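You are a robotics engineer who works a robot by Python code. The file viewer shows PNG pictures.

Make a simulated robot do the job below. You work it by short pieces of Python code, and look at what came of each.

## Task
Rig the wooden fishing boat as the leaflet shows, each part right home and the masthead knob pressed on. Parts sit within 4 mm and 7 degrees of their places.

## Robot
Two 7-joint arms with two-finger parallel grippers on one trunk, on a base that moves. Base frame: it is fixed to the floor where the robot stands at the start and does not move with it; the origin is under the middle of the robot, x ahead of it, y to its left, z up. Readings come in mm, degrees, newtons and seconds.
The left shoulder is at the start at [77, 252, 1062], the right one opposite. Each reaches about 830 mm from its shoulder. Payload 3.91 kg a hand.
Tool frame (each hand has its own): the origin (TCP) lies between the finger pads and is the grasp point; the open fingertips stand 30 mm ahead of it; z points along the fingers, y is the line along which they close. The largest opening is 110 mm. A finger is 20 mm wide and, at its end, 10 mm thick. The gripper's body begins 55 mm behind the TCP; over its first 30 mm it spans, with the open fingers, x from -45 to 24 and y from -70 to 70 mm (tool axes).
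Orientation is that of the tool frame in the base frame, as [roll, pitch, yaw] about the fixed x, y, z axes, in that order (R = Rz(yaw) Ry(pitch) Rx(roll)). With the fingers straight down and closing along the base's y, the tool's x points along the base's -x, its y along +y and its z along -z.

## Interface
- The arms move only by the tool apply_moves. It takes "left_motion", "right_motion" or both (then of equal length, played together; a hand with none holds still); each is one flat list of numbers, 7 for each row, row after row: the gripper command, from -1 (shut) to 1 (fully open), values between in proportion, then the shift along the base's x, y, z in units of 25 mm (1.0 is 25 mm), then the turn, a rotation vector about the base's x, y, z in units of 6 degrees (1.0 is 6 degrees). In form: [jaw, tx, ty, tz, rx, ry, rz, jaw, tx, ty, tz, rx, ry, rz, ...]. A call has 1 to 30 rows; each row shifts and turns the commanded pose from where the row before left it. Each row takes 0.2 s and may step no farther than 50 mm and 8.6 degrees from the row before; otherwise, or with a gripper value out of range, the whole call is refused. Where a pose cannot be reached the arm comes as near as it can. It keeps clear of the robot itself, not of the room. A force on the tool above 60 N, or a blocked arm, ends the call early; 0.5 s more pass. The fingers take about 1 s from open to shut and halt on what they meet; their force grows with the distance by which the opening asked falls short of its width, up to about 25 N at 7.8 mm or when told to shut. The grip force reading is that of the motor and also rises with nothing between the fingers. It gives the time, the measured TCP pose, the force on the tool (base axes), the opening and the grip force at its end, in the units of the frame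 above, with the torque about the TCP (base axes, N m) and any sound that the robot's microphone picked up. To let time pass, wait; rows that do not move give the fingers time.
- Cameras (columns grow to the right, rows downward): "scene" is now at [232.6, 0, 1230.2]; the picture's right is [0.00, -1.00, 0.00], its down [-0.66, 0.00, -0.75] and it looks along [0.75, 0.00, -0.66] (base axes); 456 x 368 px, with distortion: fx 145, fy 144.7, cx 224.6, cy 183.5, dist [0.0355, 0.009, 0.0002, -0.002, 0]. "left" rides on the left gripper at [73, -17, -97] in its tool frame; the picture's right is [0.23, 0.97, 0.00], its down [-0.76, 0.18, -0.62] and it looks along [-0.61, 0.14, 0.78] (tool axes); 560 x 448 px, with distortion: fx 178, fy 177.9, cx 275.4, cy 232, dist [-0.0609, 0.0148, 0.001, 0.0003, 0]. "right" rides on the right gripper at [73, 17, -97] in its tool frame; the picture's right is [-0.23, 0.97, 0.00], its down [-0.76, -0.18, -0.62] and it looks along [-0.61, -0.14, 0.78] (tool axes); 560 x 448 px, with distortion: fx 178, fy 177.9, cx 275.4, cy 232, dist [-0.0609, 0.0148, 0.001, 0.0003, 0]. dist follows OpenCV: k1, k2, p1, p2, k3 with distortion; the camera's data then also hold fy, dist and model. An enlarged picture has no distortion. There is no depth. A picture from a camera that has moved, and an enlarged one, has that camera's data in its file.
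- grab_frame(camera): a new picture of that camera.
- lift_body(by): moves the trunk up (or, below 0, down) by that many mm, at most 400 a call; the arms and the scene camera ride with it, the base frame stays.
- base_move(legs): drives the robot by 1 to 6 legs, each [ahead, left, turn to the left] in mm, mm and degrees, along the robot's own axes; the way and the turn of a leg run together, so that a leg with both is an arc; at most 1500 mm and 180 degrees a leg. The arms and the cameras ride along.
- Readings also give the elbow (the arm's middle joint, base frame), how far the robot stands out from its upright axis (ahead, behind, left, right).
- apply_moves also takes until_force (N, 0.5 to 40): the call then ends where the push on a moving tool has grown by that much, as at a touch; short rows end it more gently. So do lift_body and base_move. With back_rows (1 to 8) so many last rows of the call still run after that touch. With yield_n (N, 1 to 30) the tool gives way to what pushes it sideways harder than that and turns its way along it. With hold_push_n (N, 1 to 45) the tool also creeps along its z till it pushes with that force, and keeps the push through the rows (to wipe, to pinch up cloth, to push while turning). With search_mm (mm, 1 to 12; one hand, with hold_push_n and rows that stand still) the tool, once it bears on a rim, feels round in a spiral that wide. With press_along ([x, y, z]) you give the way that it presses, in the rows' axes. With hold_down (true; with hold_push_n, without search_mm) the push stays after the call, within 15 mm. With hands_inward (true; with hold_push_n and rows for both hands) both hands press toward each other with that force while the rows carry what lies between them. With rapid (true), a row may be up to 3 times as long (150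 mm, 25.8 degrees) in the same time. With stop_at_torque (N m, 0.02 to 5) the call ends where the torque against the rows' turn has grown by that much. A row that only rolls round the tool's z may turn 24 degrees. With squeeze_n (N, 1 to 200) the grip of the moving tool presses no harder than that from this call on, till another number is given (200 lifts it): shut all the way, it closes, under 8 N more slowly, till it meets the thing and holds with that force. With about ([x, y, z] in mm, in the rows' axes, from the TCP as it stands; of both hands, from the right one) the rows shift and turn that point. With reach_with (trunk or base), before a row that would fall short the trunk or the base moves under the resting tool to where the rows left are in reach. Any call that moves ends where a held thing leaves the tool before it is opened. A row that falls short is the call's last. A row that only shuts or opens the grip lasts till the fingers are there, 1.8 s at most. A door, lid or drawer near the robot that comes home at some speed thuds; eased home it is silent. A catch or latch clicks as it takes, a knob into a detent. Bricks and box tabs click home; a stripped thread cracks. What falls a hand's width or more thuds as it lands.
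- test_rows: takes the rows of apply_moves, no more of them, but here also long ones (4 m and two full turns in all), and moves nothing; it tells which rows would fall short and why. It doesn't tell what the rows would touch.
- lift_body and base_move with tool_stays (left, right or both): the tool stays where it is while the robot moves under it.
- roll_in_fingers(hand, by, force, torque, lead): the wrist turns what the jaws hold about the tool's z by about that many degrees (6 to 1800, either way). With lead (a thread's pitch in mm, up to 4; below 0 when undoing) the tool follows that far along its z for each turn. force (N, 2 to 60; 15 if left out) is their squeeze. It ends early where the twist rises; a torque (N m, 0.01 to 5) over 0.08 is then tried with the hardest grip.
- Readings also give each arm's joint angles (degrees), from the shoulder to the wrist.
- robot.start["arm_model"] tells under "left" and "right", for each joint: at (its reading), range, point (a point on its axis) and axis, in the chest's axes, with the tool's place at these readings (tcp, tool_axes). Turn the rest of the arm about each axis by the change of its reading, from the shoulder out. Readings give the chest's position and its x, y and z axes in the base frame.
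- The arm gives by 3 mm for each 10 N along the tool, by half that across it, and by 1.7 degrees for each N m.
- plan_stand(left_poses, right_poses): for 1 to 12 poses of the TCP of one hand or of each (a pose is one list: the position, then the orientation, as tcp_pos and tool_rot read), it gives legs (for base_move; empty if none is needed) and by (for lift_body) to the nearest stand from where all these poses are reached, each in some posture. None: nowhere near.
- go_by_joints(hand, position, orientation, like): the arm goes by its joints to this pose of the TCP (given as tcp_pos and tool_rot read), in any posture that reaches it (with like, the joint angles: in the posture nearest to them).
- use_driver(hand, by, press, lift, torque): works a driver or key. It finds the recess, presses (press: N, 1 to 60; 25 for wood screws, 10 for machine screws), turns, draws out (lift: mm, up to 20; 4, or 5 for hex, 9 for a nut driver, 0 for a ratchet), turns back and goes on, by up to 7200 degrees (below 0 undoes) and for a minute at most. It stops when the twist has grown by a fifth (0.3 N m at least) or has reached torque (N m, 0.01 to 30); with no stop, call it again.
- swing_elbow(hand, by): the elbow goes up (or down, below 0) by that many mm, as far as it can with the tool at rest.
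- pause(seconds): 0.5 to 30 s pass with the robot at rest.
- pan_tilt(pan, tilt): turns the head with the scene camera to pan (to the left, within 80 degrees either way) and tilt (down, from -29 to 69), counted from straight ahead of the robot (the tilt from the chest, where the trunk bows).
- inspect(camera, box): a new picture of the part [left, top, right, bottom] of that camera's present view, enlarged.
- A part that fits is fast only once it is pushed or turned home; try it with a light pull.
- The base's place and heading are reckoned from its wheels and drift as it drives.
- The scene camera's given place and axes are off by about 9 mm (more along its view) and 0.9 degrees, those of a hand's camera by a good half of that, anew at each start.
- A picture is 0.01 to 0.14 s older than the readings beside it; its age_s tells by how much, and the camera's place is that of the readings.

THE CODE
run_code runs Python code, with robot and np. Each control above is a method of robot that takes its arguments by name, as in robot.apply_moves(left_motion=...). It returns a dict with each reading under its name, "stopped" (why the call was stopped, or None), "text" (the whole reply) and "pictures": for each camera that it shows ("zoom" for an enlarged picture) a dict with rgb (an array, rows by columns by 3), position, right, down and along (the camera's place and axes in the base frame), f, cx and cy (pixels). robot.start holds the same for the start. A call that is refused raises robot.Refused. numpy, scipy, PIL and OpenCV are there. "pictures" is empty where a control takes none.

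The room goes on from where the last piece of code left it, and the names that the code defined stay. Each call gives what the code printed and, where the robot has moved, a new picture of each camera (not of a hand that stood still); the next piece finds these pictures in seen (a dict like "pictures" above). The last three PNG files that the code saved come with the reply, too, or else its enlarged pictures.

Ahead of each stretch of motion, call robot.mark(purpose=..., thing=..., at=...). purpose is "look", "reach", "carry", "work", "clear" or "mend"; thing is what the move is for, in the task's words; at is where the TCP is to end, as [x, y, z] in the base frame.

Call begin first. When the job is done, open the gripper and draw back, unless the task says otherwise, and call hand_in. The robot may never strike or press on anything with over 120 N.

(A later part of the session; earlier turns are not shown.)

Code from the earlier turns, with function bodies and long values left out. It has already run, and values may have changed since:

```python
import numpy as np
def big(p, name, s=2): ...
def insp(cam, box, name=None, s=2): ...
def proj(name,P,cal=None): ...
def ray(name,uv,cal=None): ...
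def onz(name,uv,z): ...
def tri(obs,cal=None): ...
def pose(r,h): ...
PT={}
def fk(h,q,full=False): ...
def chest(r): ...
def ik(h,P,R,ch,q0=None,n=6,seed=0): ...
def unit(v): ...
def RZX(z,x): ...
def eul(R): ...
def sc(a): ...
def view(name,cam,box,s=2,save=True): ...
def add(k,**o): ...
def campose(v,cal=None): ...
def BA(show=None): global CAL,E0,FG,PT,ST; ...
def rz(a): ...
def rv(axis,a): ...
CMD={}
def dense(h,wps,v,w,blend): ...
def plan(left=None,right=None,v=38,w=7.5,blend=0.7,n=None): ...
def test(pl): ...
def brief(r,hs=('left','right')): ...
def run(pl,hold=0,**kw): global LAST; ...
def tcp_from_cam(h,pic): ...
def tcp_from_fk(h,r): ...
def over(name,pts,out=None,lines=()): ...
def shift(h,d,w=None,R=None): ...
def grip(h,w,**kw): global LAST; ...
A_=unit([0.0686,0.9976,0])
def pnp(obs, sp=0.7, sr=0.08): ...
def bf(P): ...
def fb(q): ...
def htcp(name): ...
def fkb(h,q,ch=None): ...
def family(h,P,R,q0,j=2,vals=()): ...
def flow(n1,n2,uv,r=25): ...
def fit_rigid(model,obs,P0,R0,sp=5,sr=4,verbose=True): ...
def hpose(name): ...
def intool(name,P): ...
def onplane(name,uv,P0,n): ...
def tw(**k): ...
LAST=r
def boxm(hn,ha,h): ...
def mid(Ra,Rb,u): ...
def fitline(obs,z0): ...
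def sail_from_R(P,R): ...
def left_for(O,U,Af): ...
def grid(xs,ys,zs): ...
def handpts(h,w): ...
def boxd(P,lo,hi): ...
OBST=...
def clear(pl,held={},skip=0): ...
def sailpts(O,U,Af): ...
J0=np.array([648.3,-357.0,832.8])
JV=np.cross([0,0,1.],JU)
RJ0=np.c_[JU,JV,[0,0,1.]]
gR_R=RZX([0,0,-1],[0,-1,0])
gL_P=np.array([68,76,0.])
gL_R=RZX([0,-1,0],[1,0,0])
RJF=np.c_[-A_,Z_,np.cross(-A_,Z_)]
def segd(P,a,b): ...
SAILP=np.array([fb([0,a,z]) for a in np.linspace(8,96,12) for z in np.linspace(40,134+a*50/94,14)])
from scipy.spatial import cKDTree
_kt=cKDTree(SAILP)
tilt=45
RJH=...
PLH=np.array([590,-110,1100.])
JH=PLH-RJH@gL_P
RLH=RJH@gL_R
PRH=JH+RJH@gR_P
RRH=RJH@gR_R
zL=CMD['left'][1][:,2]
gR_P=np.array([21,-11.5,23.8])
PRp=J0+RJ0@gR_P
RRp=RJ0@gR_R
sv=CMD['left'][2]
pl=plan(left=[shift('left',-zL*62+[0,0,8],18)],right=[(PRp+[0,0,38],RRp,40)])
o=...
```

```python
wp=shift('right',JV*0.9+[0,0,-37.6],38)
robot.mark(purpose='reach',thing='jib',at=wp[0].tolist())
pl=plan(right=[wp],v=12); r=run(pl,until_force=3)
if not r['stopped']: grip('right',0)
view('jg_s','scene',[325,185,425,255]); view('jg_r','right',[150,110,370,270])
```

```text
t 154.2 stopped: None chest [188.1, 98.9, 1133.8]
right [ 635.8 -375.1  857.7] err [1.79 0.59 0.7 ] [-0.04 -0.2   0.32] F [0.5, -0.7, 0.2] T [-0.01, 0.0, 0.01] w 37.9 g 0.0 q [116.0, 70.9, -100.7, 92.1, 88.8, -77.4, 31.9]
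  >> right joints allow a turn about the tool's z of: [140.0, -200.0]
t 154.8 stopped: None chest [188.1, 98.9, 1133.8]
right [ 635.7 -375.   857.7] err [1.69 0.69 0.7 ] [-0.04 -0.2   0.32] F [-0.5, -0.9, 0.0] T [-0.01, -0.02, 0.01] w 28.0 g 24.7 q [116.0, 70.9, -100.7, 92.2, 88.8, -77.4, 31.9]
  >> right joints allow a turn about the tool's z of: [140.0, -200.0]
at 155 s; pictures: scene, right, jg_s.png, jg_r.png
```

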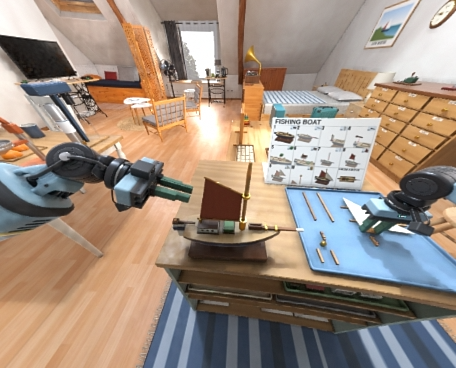

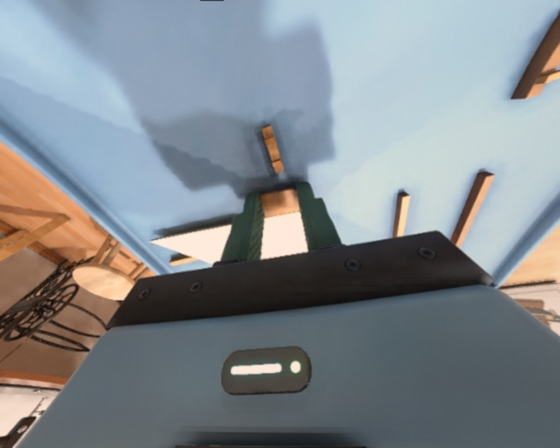

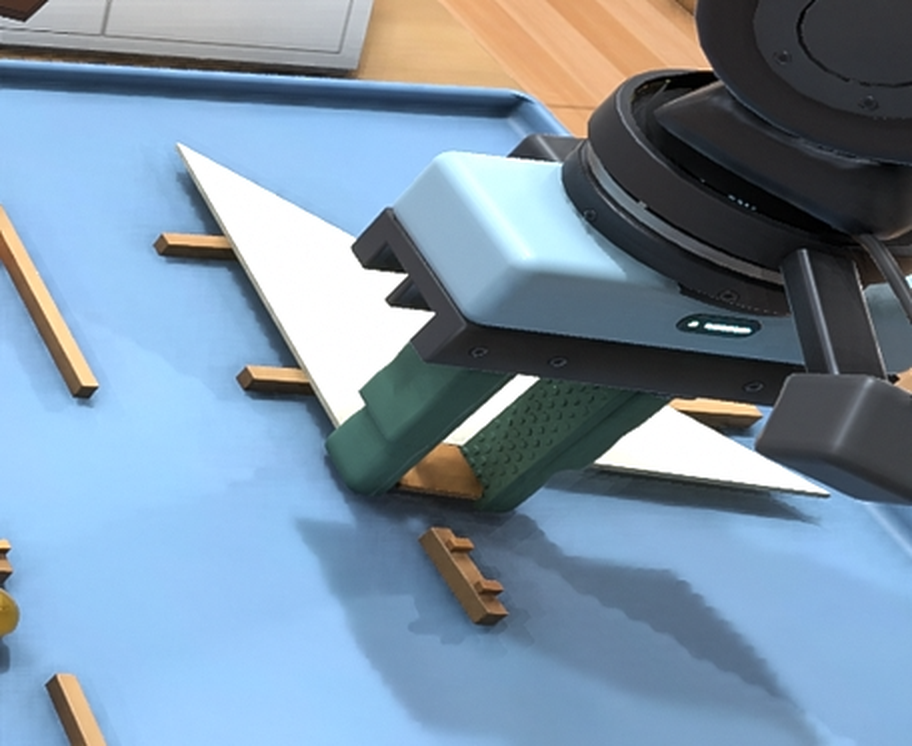

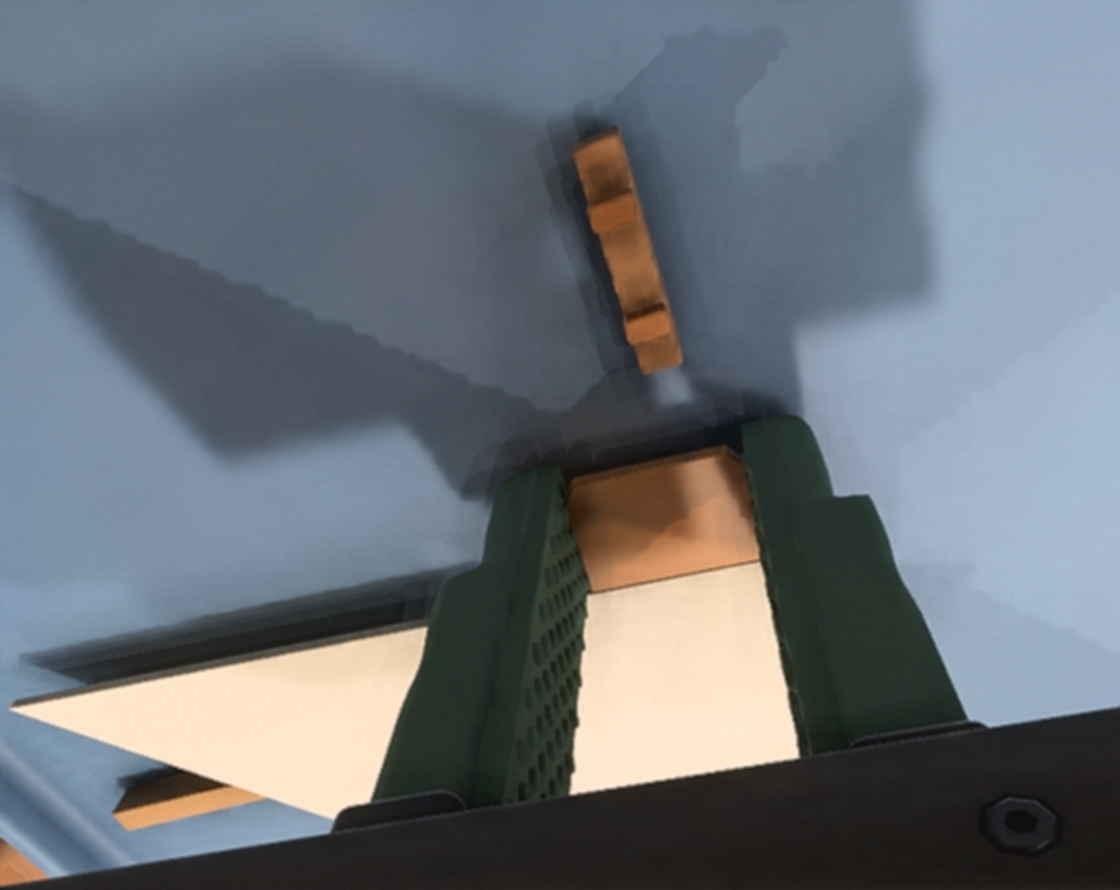

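```python
gR_P=np.array([20.9,-12.0,24.5]); PRH=JH+RJH@gR_P
JP=np.array([[u,v,0] for u in np.linspace(0,148,16) for v in np.linspace(0,140,15) if u/148+v/140<=1.001]+[[u,-20,0] for u in (7,21,35)])
heldR=(JP-gR_P)@gR_R; heldL=(JP-gL_P)@gL_R
vH=RJH[:,1]; RL0=CMD['left'][1]
def between(pl,held={}):
    out=[]
    for i in range(len(pl['left'][1])):
        S={}
        for h in pl:
            _,P,Rs,W=pl[h]; pts=handpts(h,W[i]); 
            if h in held: pts=np.r_[pts,held[h]]
            S[h]=P[i]+pts@Rs[i].T
        out.append(cKDTree(S['left']).query(S['right'])[0].min())
    print('between',np.round(out))
Lw=[([598,200,1165],mid(RL0,RLH,.35),22),([594,95,1215],mid(RL0,RLH,.75),28),([592,5,1205],RLH,30),(PLH+vH*58,RLH,30)]
Rw=[shift('right',[0,0,35]),(PRH-vH*55+[10,-10,0],mid(RRp,RRH,.9),0),(PRH,RRH,0)]
pl=plan(left=Lw,right=Rw); test(pl); clear(pl,{'right':heldR}); between(pl,{'right':heldR})
_,P,Rs,W=pl['right']; print([round((p+heldR@R.T)[:,2].min()) for p,R in zip(P,Rs)])
```

```text
{'left': 18, 'right': 18} every row is in reach
left hand {'mast': (14, 16), 'hull': (101, 0), 'deck': (75, 0), 'leaflet': (280, 0), 'sail': (18, 3)}
right hand {'mast': (225, 18), 'hull': (130, 17), 'deck': (190, 18), 'leaflet': (185, 0), 'sail': (236, 18)}
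right part {'mast': (141, 18), 'hull': (122, 11), 'deck': (172, 13), 'leaflet': (59, 0), 'sail': (174, 18)}
between [499. 496. 489. 483. 474. 463. 448. 427. 407. 369. 327. 285. 239. 194. 150. 102.  54.  32.  22.]
[832, 843, 862, 872, 877, 883, 890, 898, 906, 916, 927, 938, 950, 964, 978, 990, 1008, 1024, 1032]
at 155 s; pictures: scene
```

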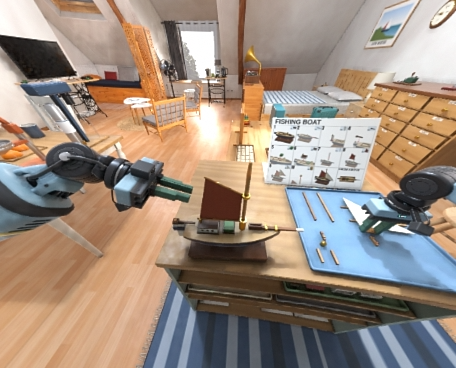

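```python
PLH=np.array([585,-118,1122.]); JH=PLH-RJH@gL_P; PRH=JH+RJH@gR_P
Lw=[([598,215,1165],mid(RL0,RLH,.33),22),([594,110,1235],mid(RL0,RLH,.75),28),([588,0,1232],RLH,30),(PLH+vH*58,RLH,30)]
Rw=[shift('right',[0,0,35]),(PRH-vH*55+[10,-10,0],mid(RRp,RRH,.9),0),(PRH,RRH,0)]
pl=plan(left=Lw,right=Rw); test(pl); clear(pl,{'right':heldR}); between(pl,{'right':heldR})
tw(left=Lw+[(PLH,RLH,20)],right=Rw)
print(OBST['mast'](PLH+handpts('left',30)@RLH.T).min())
```

```text
{'left': 18, 'right': 18} every row is in reach
left hand {'mast': (35, 16), 'hull': (101, 0), 'deck': (75, 0), 'leaflet': (280, 0), 'sail': (24, 3)}
right hand {'mast': (234, 18), 'hull': (152, 17), 'deck': (207, 18), 'leaflet': (185, 0), 'sail': (245, 18)}
right part {'mast': (152, 18), 'hull': (137, 11), 'deck': (188, 13), 'leaflet': (59, 0), 'sail': (192, 18)}
between [499. 497. 492. 490. 485. 475. 460. 440. 421. 383. 342. 299. 251. 202. 155. 104.  55.  33.  22.]
every row is in reach
47.47514284889312
at 155 s; pictures: scene
```

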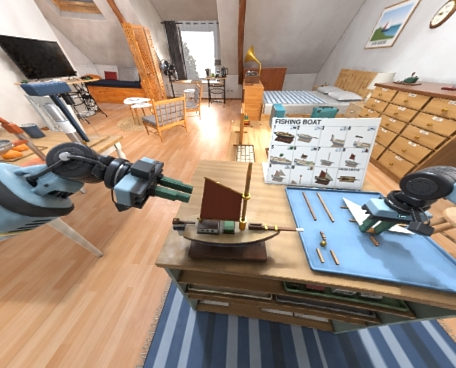

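```python
robot.mark(purpose='carry',thing='jib',at=PRH.tolist())
pl=plan(left=Lw,right=Rw,v=34,w=6.8); run(pl)
view('jh_s','scene',[255,100,395,215]); view('jh_r','right',[150,110,370,270]); view('jh_l','left',[180,110,400,290])
```

```text
t 159.2 stopped: None chest [190.0, 99.1, 1135.3]
left [ 588.3  -76.3 1164.2] err [3.3  0.69 1.19] [ 0.1 -0.1 -0.2] F [0.5, -0.2, 0.4] T [-0.01, -0.01, -0.04] w 29.2 g 0.1 q [124.6, 2.0, -67.8, 85.3, -81.2, 68.0, 85.4]
right [ 538.7 -196.2 1077.5] err [0.8  1.35 0.4 ] [ 0.   -0.28  0.12] F [0.0, 0.5, -0.1] T [0.0, 0.01, 0.02] w 27.9 g 25.6 q [125.9, 82.9, -83.0, 117.0, 134.3, -76.1, -55.4]
  >> left joints allow a turn about the tool's z of: [250.0, -90.0]
  >> right joints allow a turn about the tool's z of: [230.0, -110.0]
at 159 s; pictures: scene, right, left, jh_s.png, jh_r.png, jh_l.png
```

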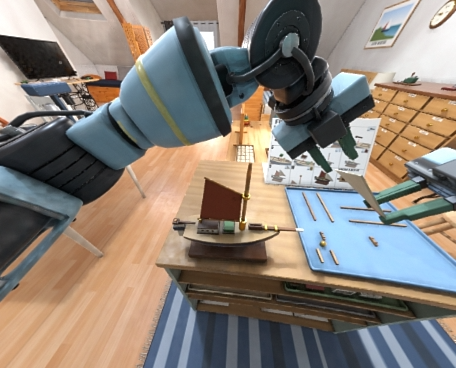

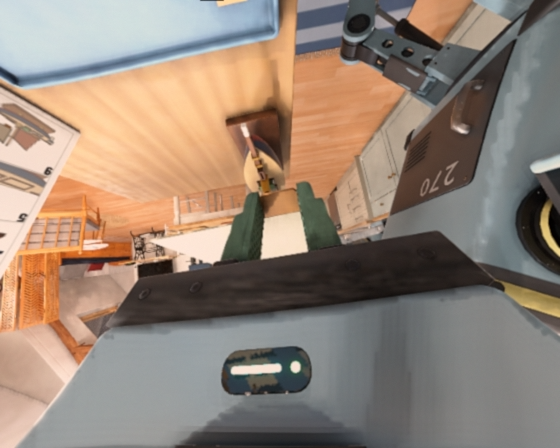

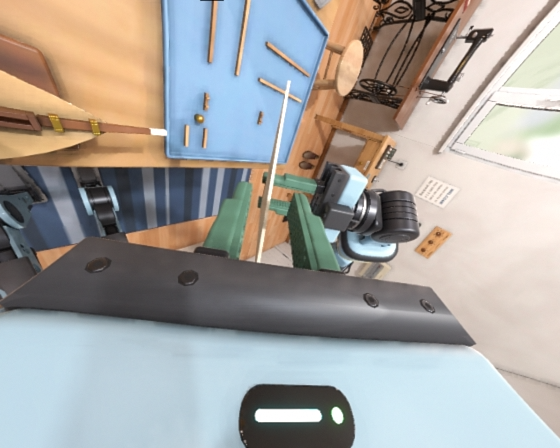

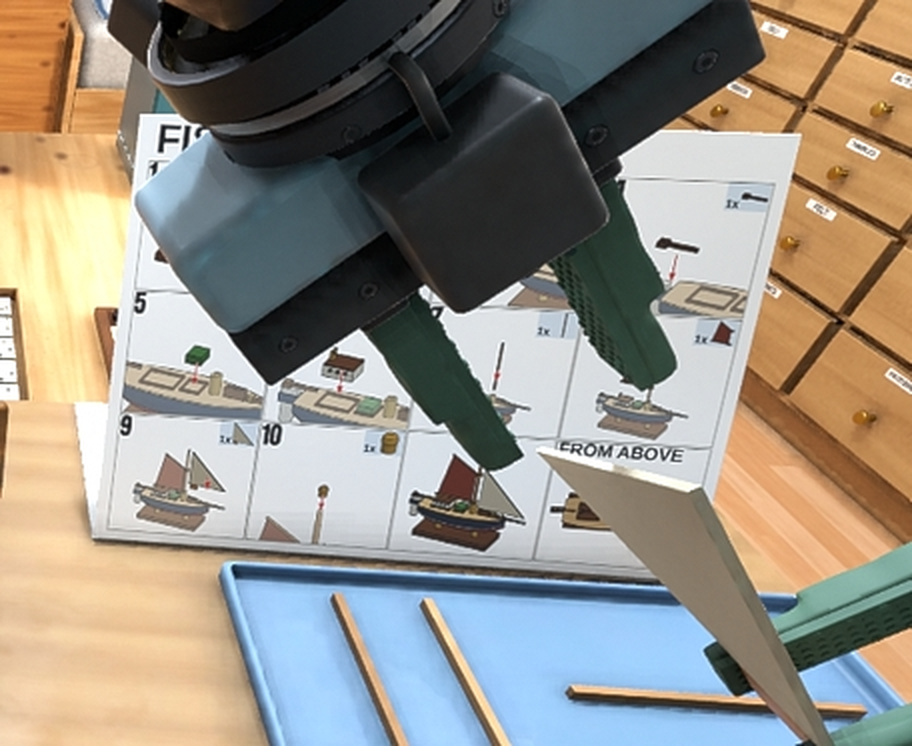

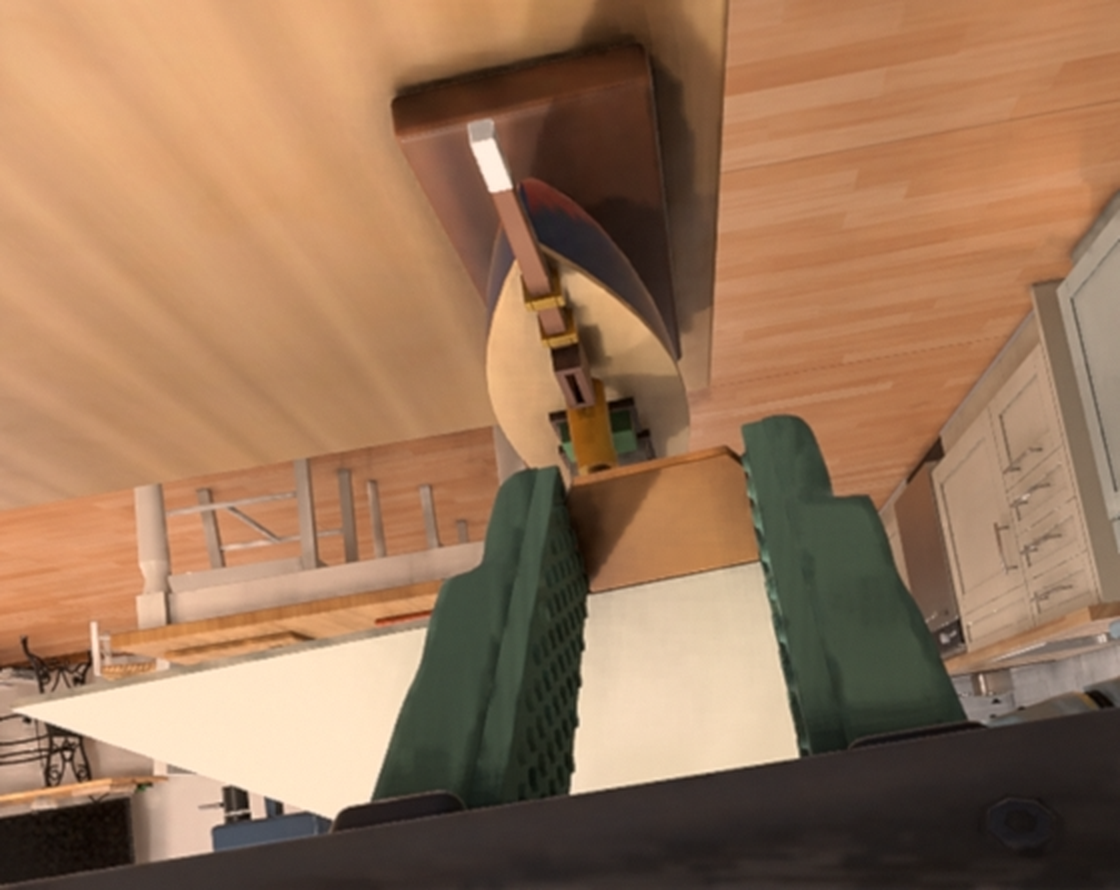

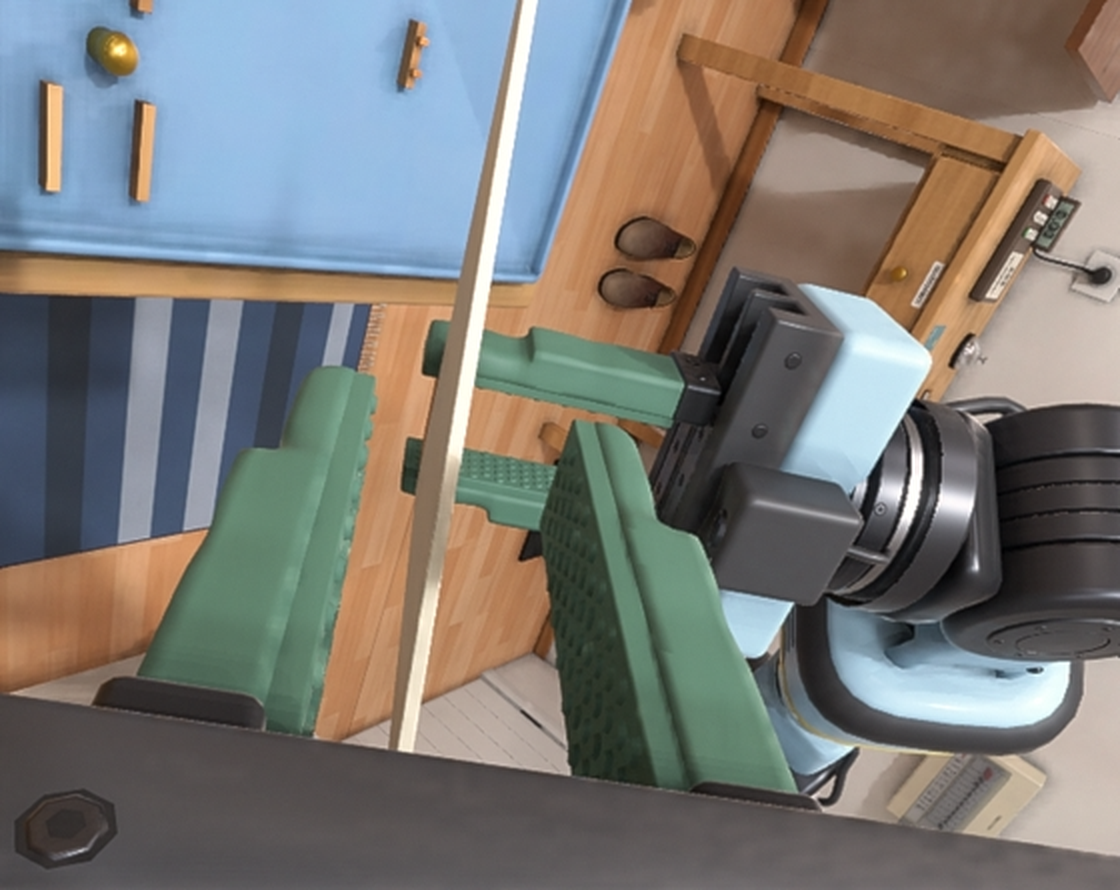

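```python
view('jh_l2','left',[230,65,330,145]); view('jh_s2','scene',[325,150,405,235])
mod={'tip':[148.3,0,0],'head':[0,140,0],'tack':[0,0,0]}
pR,RR=hpose('jh_r'); Jt=lambda q:pR+RR@(gR_R.T@(np.array(q)-gR_P))
for k,q in mod.items(): print(k,Jt(q),intool('jh_l',Jt(q)),proj('jh_s',Jt(q)),proj('jh_l',Jt(q)),proj('jh_l2',Jt(q)),proj('jh_s2',Jt(q)),proj('jh_r',Jt(q)))
E=[[Jt([148.3,0,s]),Jt([0,140,s]),Jt([0,0,s]),Jt([148.3,0,s])] for s in (-1.25,1.25)]
over('jh_l',[],'o1',lines=E)
```

```text
tip [ 666.23 -172.29 1068.11] [ 80.08   1.12 133.96] [537.37 449.58] [ 558.2  -140.75] [666.56 180.54] [224.18 171.55] [ 18.48 707.78]
head [ 517.24  -73.6  1166.37] [-69.08   1.13  -5.12] [692.93 487.4 ] [388.28 895.44] [ 301.6 2406. ] [436.76 223.22] [864.26 997.27]
tack [ 517.93 -172.59 1067.37] [-68.22   1.37 134.87] [829.86 752.69] [425.2  489.56] [ 380.89 1534.28] [623.9  585.76] [801.75 552.35]
at 159 s; pictures: jh_l2.png, jh_s2.png, o1.png
```

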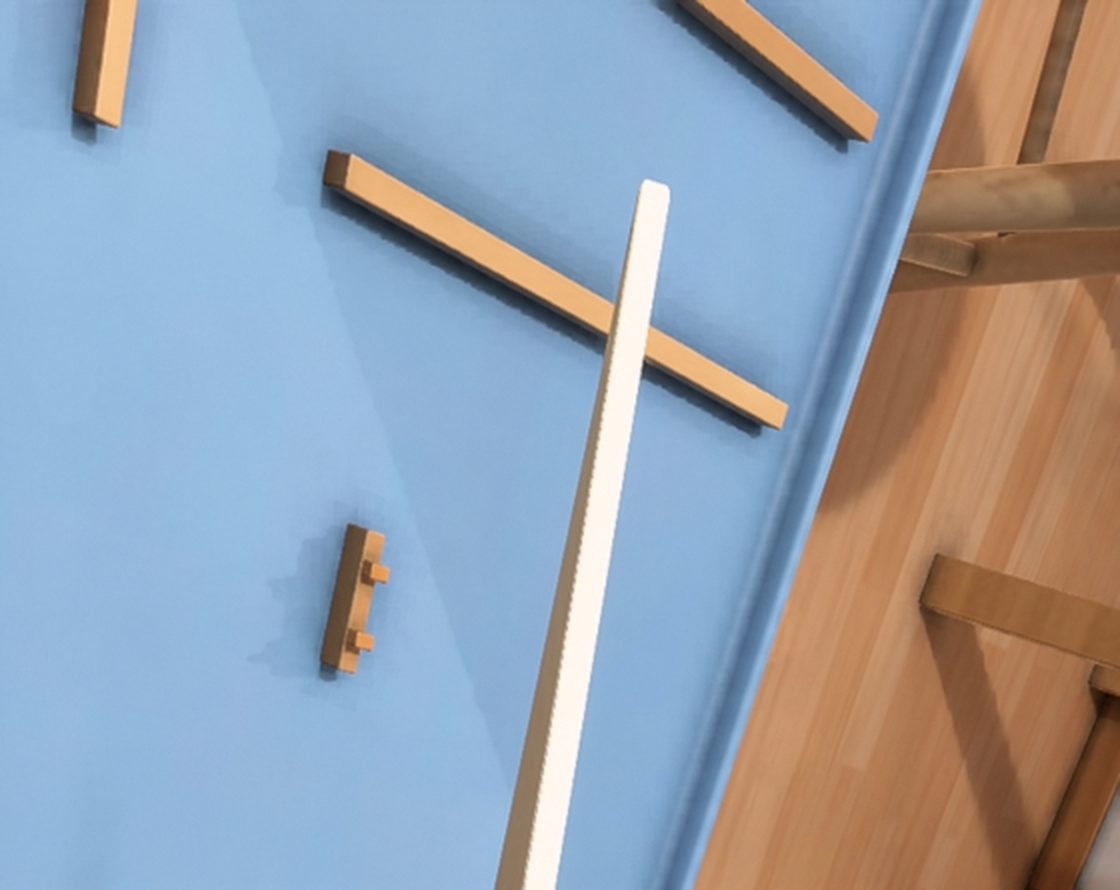

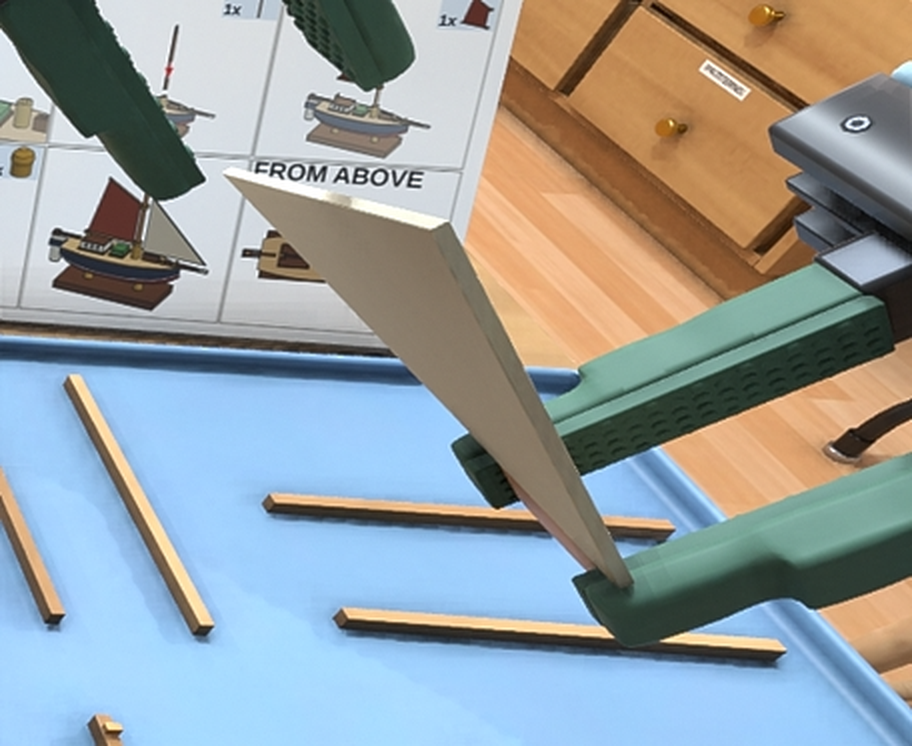

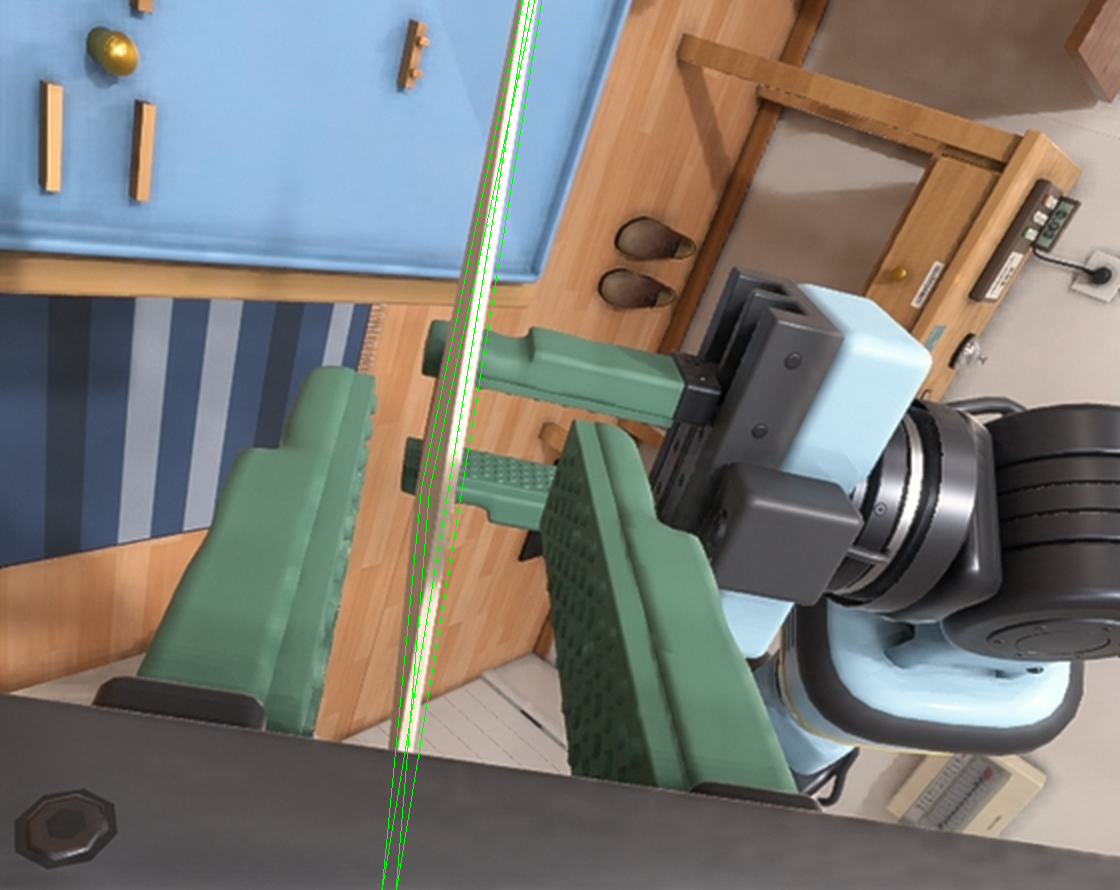

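```python
wp=shift('left',RLH@[0,0.2,58.7],14)
robot.mark(purpose='reach',thing='jib',at=wp[0].tolist())
pl=plan(left=[wp],v=20); r=run(pl)
if not r['stopped']: grip('left',0)
brief(LAST,['right'])
view('jk_s','scene',[315,140,405,235]); view('jk_l','left',[200,60,340,260]); view('jk_r','right',[150,110,370,270])
```

```text
t 160.9 stopped: None chest [189.9, 99.1, 1135.3]
left [ 587.  -117.8 1122.4] err [2.   0.84 0.75] [ 0.2 -0.1 -0.4] F [-0.2, 0.5, -0.5] T [-0.02, 0.02, 0.0] w 14.2 g 0.0 q [121.8, -3.6, -71.5, 81.2, -85.0, 63.9, 85.0]
  >> left joints allow a turn about the tool's z of: [250.0, -90.0]
t 161.4 stopped: None chest [189.9, 99.0, 1135.3]
left [ 587.1 -117.9 1122.5] err [2.1  0.74 0.85] [ 0.1 -0.1 -0.3] F [0.6, -0.3, -0.9] T [-0.09, 0.03, -0.01] w 2.1 g 25.3 q [121.7, -3.5, -71.5, 81.3, -85.0, 63.8, 85.0]
  >> left joints allow a turn about the tool's z of: [250.0, -90.0]
t 161.4 stopped: None chest [189.9, 99.0, 1135.3]
right [ 538.8 -196.4 1077.2] err [0.9  1.15 0.1 ] [ 0.1  -0.28  0.02] F [0.2, -0.6, -0.3] T [0.01, 0.01, 0.01] w 27.9 g 24.8 q [125.8, 83.0, -83.0, 117.0, 134.3, -76.0, -55.5]
  >> left joints allow a turn about the tool's z of: [250.0, -90.0]
at 161 s; pictures: scene, left, jk_s.png, jk_l.png, jk_r.png
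```

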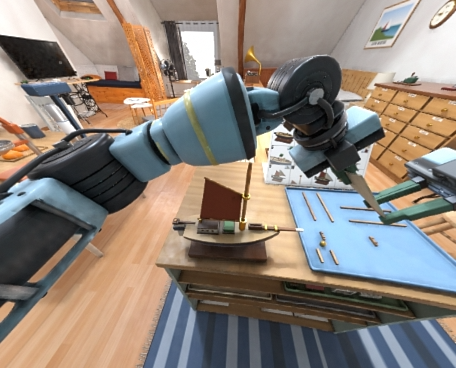

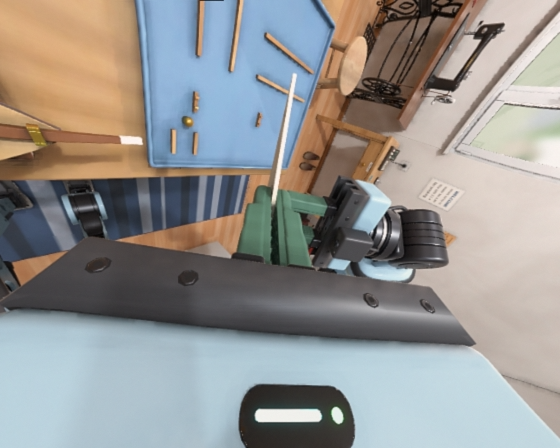

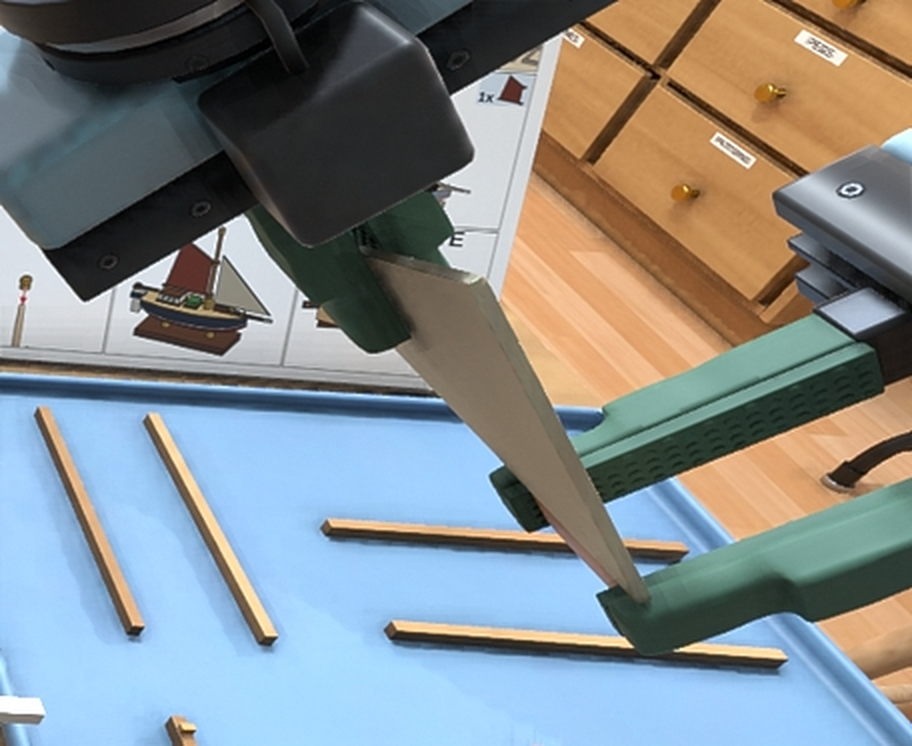

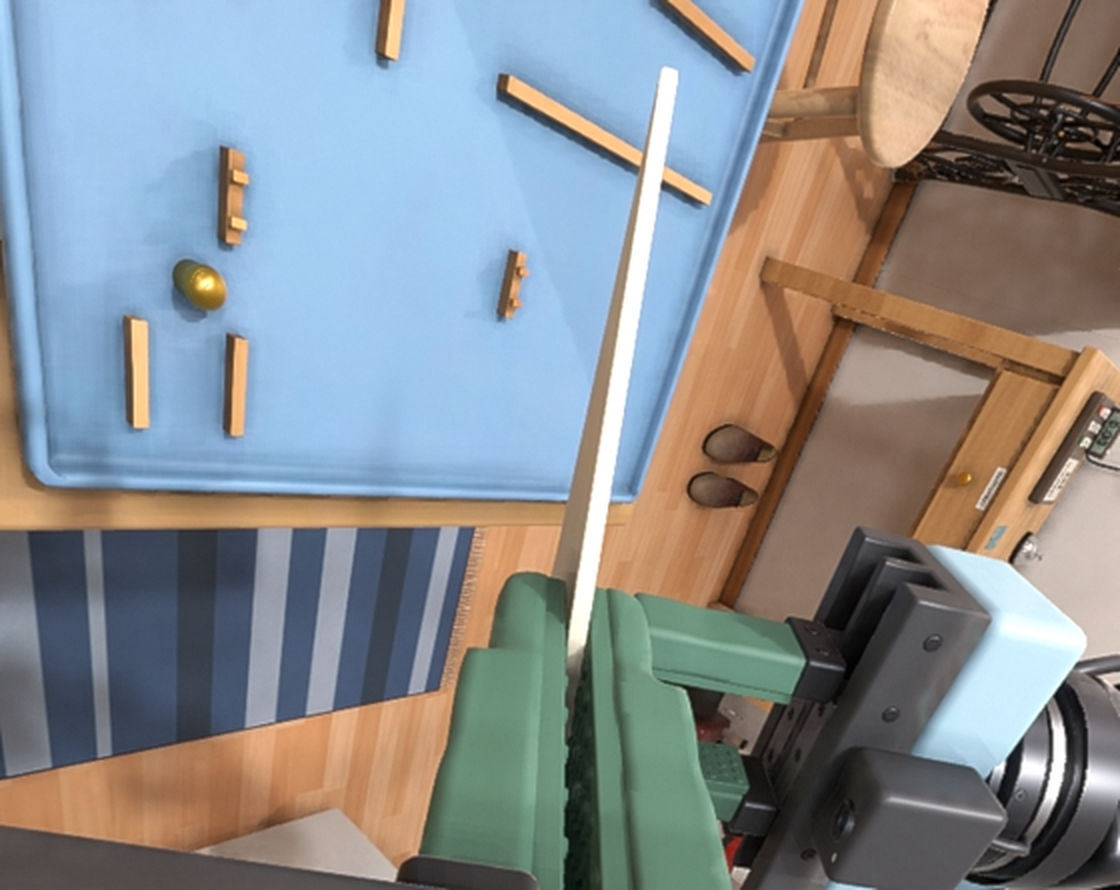

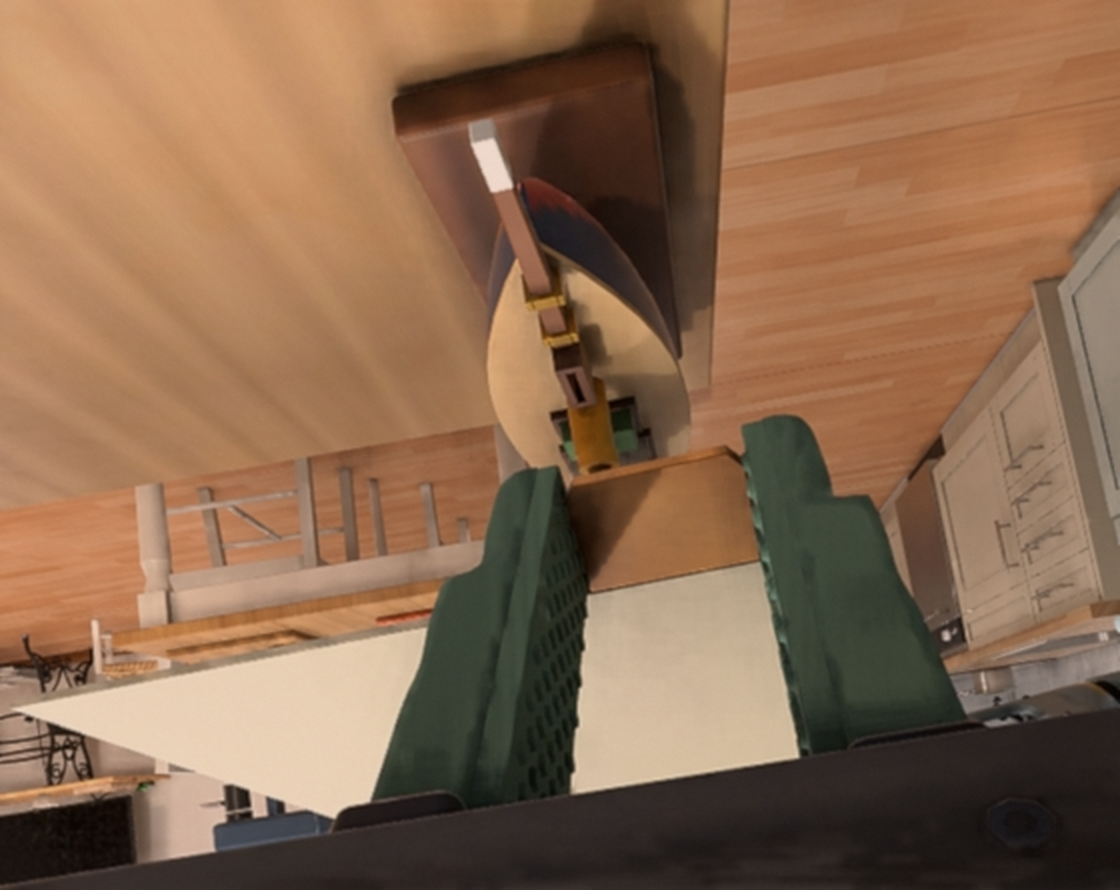

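```python
pR,RR=hpose('jk_r')
for k,q in mod.items(): print(k,intool('jk_l',Jt(q)),proj('jk_l',Jt(q)),proj('jk_s',Jt(q)))
gL_P=np.array([68.3,76.0,0.]); heldL=(JP-gL_P)@gL_R
slotc=(PT['js_FS']+PT['js_FB']+PT['js_NS']+PT['js_NB'])/4; print(slotc,bf(slotc))
JF=slotc+A_*20.9; RLF=RJF@gL_R; PLF=JF+RJF@gL_P; print(JF,PLF)
hov=PLF+[-1.0,-0.6,25]
CMD['right'][2]=42
Lw=[shift('left',vH*22),(hov-A_*22+[0,0,35],mid(RLH,RLF,.88),0),(hov+[0,0,14]-A_*2,RLF,0),(hov,RLF,0)]
Rw=[shift('right',-vH*30+[0,-15,0],42),([565,-238,1000],None,42),([577,-215,958],None,42)]
pl=plan(left=Lw,right=Rw); test(pl); clear(pl,{'left':heldL}); between(pl,{'left':heldL})
tw(left=Lw+[(PLF,RLF,0)])
CMD['right'][2]=0
_,P,Rs,W=pl['left']; print([round(_kt.query(p+heldL@R.T)[0].min()) for p,R in zip(P,Rs)])
```

```text
tip [79.69  0.84 74.88] [674.98  71.48] [287.76 227.35]
head [-69.47   1.09 -64.21] [ 463.03 1412.73] [477.84 268.  ]
tack [-68.6    1.09  75.79] [519.41 771.07] [644.03 595.29]
[585.53  29.23 937.08] [  0.23 -36.81  17.68]
[586.96  50.08 937.08] [ 582.27  -18.06 1013.08]
{'left': 17, 'right': 17} every row is in reach
left hand {'mast': (29, 4), 'hull': (89, 17), 'deck': (49, 17), 'leaflet': (303, 17), 'sail': (55, 17)}
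left part {'mast': (12, 17), 'hull': (23, 17), 'deck': (0, 15), 'leaflet': (277, 0), 'sail': (23, 17)}
right hand {'mast': (231, 0), 'hull': (84, 17), 'deck': (195, 17), 'leaflet': (250, 17), 'sail': (242, 0)}
between [ 3.  8. 13. 35. 54. 67. 73. 76. 76. 73. 72. 73. 75. 78. 82. 88. 92. 93.]
every row is in reach
[194, 192, 185, 174, 164, 153, 141, 129, 117, 105, 93, 81, 71, 60, 49, 36, 28, 25]
at 161 s; pictures: scene
```

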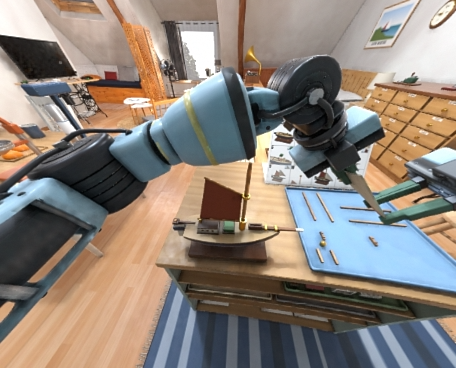

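```python
robot.mark(purpose='clear',thing='jib',at=[577,-215,958])
grip('right',42)
robot.mark(purpose='carry',thing='jib',at=hov.tolist())
pl=plan(left=Lw,right=Rw,v=30,w=6.5); print([round(bf((p+heldL@R.T)[np.argmin((p+heldL@R.T)[:,2])])[2]) for p,R in zip(pl['left'][1],pl['left'][2])]); run(pl)
view('ji_s','scene',[225,160,315,245]); view('ji_l','left',[200,60,340,260]); view('ji_r','right',[225,185,325,265])
```

```text
t 162.4 stopped: None chest [189.9, 99.0, 1135.3]
right [ 538.8 -196.5 1077.2] err [0.9  1.05 0.1 ] [ 0.1  -0.21  0.09] F [0.0, 0.5, 0.2] T [0.02, -0.01, 0.02] w 41.7 g 0.1 q [125.7, 83.0, -83.0, 116.9, 134.4, -76.0, -55.5]
  >> right joints allow a turn about the tool's z of: [230.0, -110.0]
[134, 139, 143, 137, 128, 119, 111, 103, 95, 88, 81, 75, 69, 64, 60, 56, 50, 41, 30, 23]
t 166.7 stopped: None chest [188.8, 99.3, 1133.4]
left [ 583.   -18.9 1037.3] err [ 1.73 -0.24 -0.78] [-0.03 -0.5   0.03] F [-1.2, 1.2, 0.0] T [0.01, 0.0, 0.02] w 2.1 g 25.0 q [126.2, -7.5, -81.3, 77.1, -84.0, 99.3, -8.4]
right [ 577.6 -216.   958. ] err [ 0.6 -1.   0. ] [ 0.   -0.28  0.22] F [-0.1, -0.1, -1.4] T [0.02, 0.01, -0.02] w 41.7 g 0.1 q [118.2, 79.9, -95.8, 109.0, 130.8, -65.6, -72.4]
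  >> left joints allow a turn about the tool's z of: [160.0, -180.0]
  >> right joints allow a turn about the tool's z of: [250.0, -100.0]
at 167 s; pictures: scene, right, left, ji_s.png, ji_l.png, ji_r.png
```

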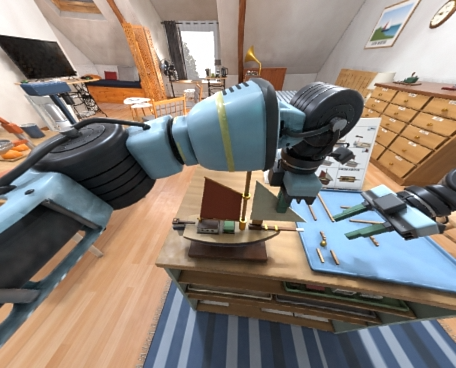

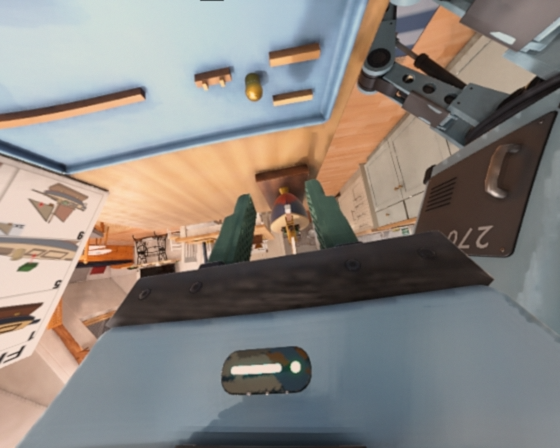

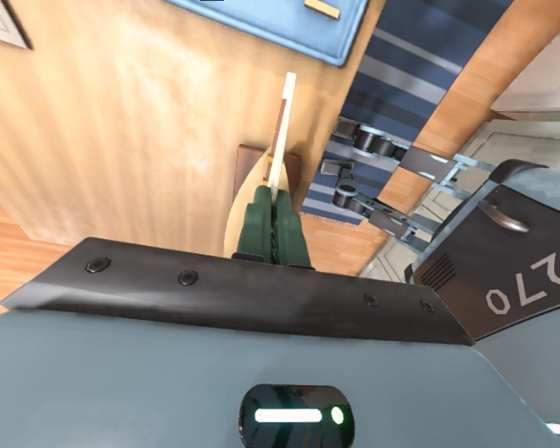

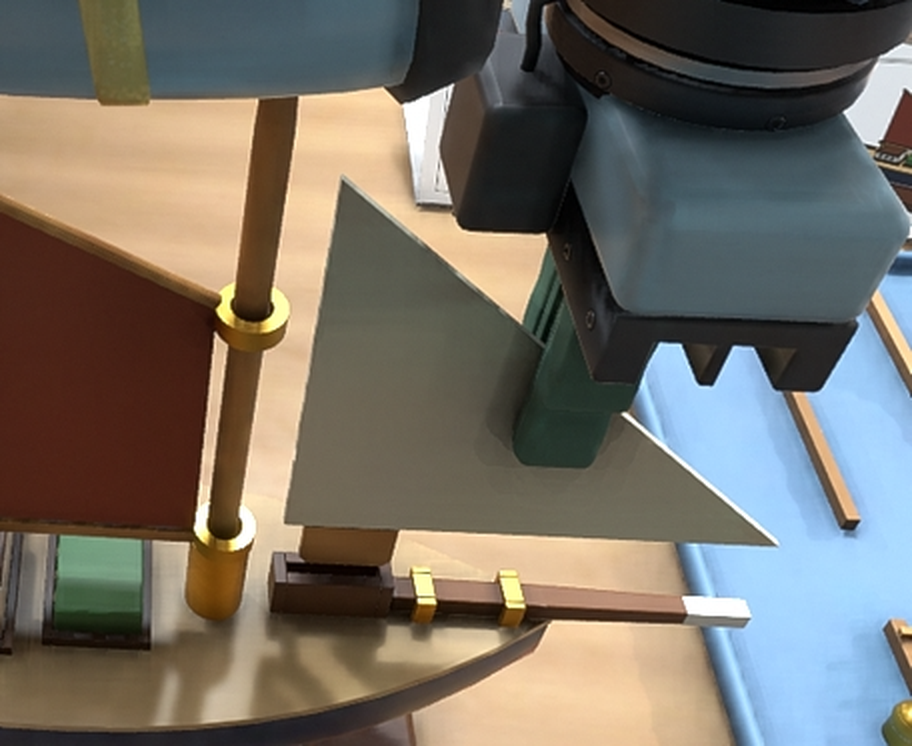

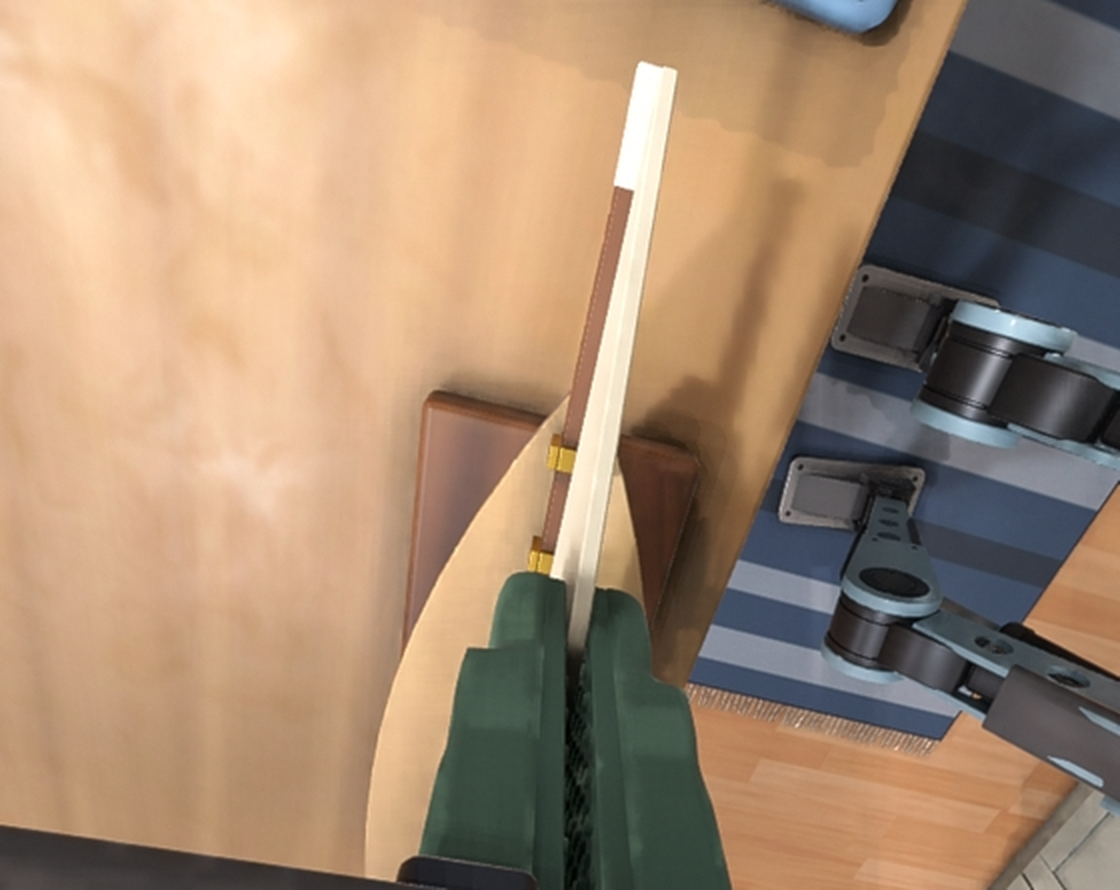

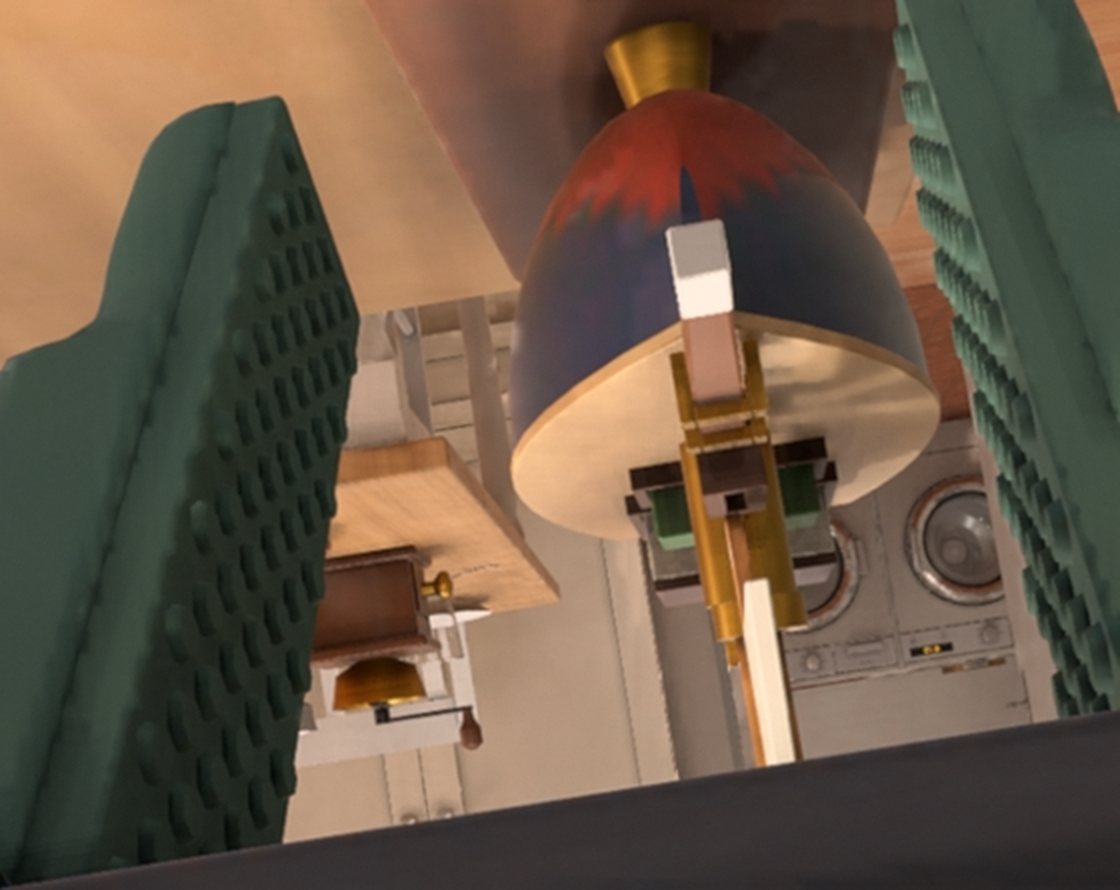

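```python
view('jz_s','scene',[246,212,272,233]); view('jz_r','right',[280,221,303,241])
for nm in ('jz_s','jz_r'):
    print(nm,{k:proj(nm,PT[k]).round() for k in PT if k.startswith(('js_','slot_'))})
```

```text
jz_s {'slot_FS': array([114., 381.]), 'slot_FB': array([568., 404.]), 'slot_NS': array([124., 502.]), 'slot_NB': array([587., 525.]), 'js_FS': array([163., 423.]), 'js_FB': array([527., 440.]), 'js_NB': array([533., 480.]), 'js_NS': array([168., 463.])}
jz_r {'slot_FS': array([479., 447.]), 'slot_FB': array([472., 389.]), 'slot_NS': array([630., 421.]), 'slot_NB': array([634., 358.]), 'js_FS': array([530., 434.]), 'js_FB': array([523., 385.]), 'js_NB': array([577., 375.]), 'js_NS': array([579., 425.])}
at 167 s; pictures: jz_s.png, jz_r.png
```

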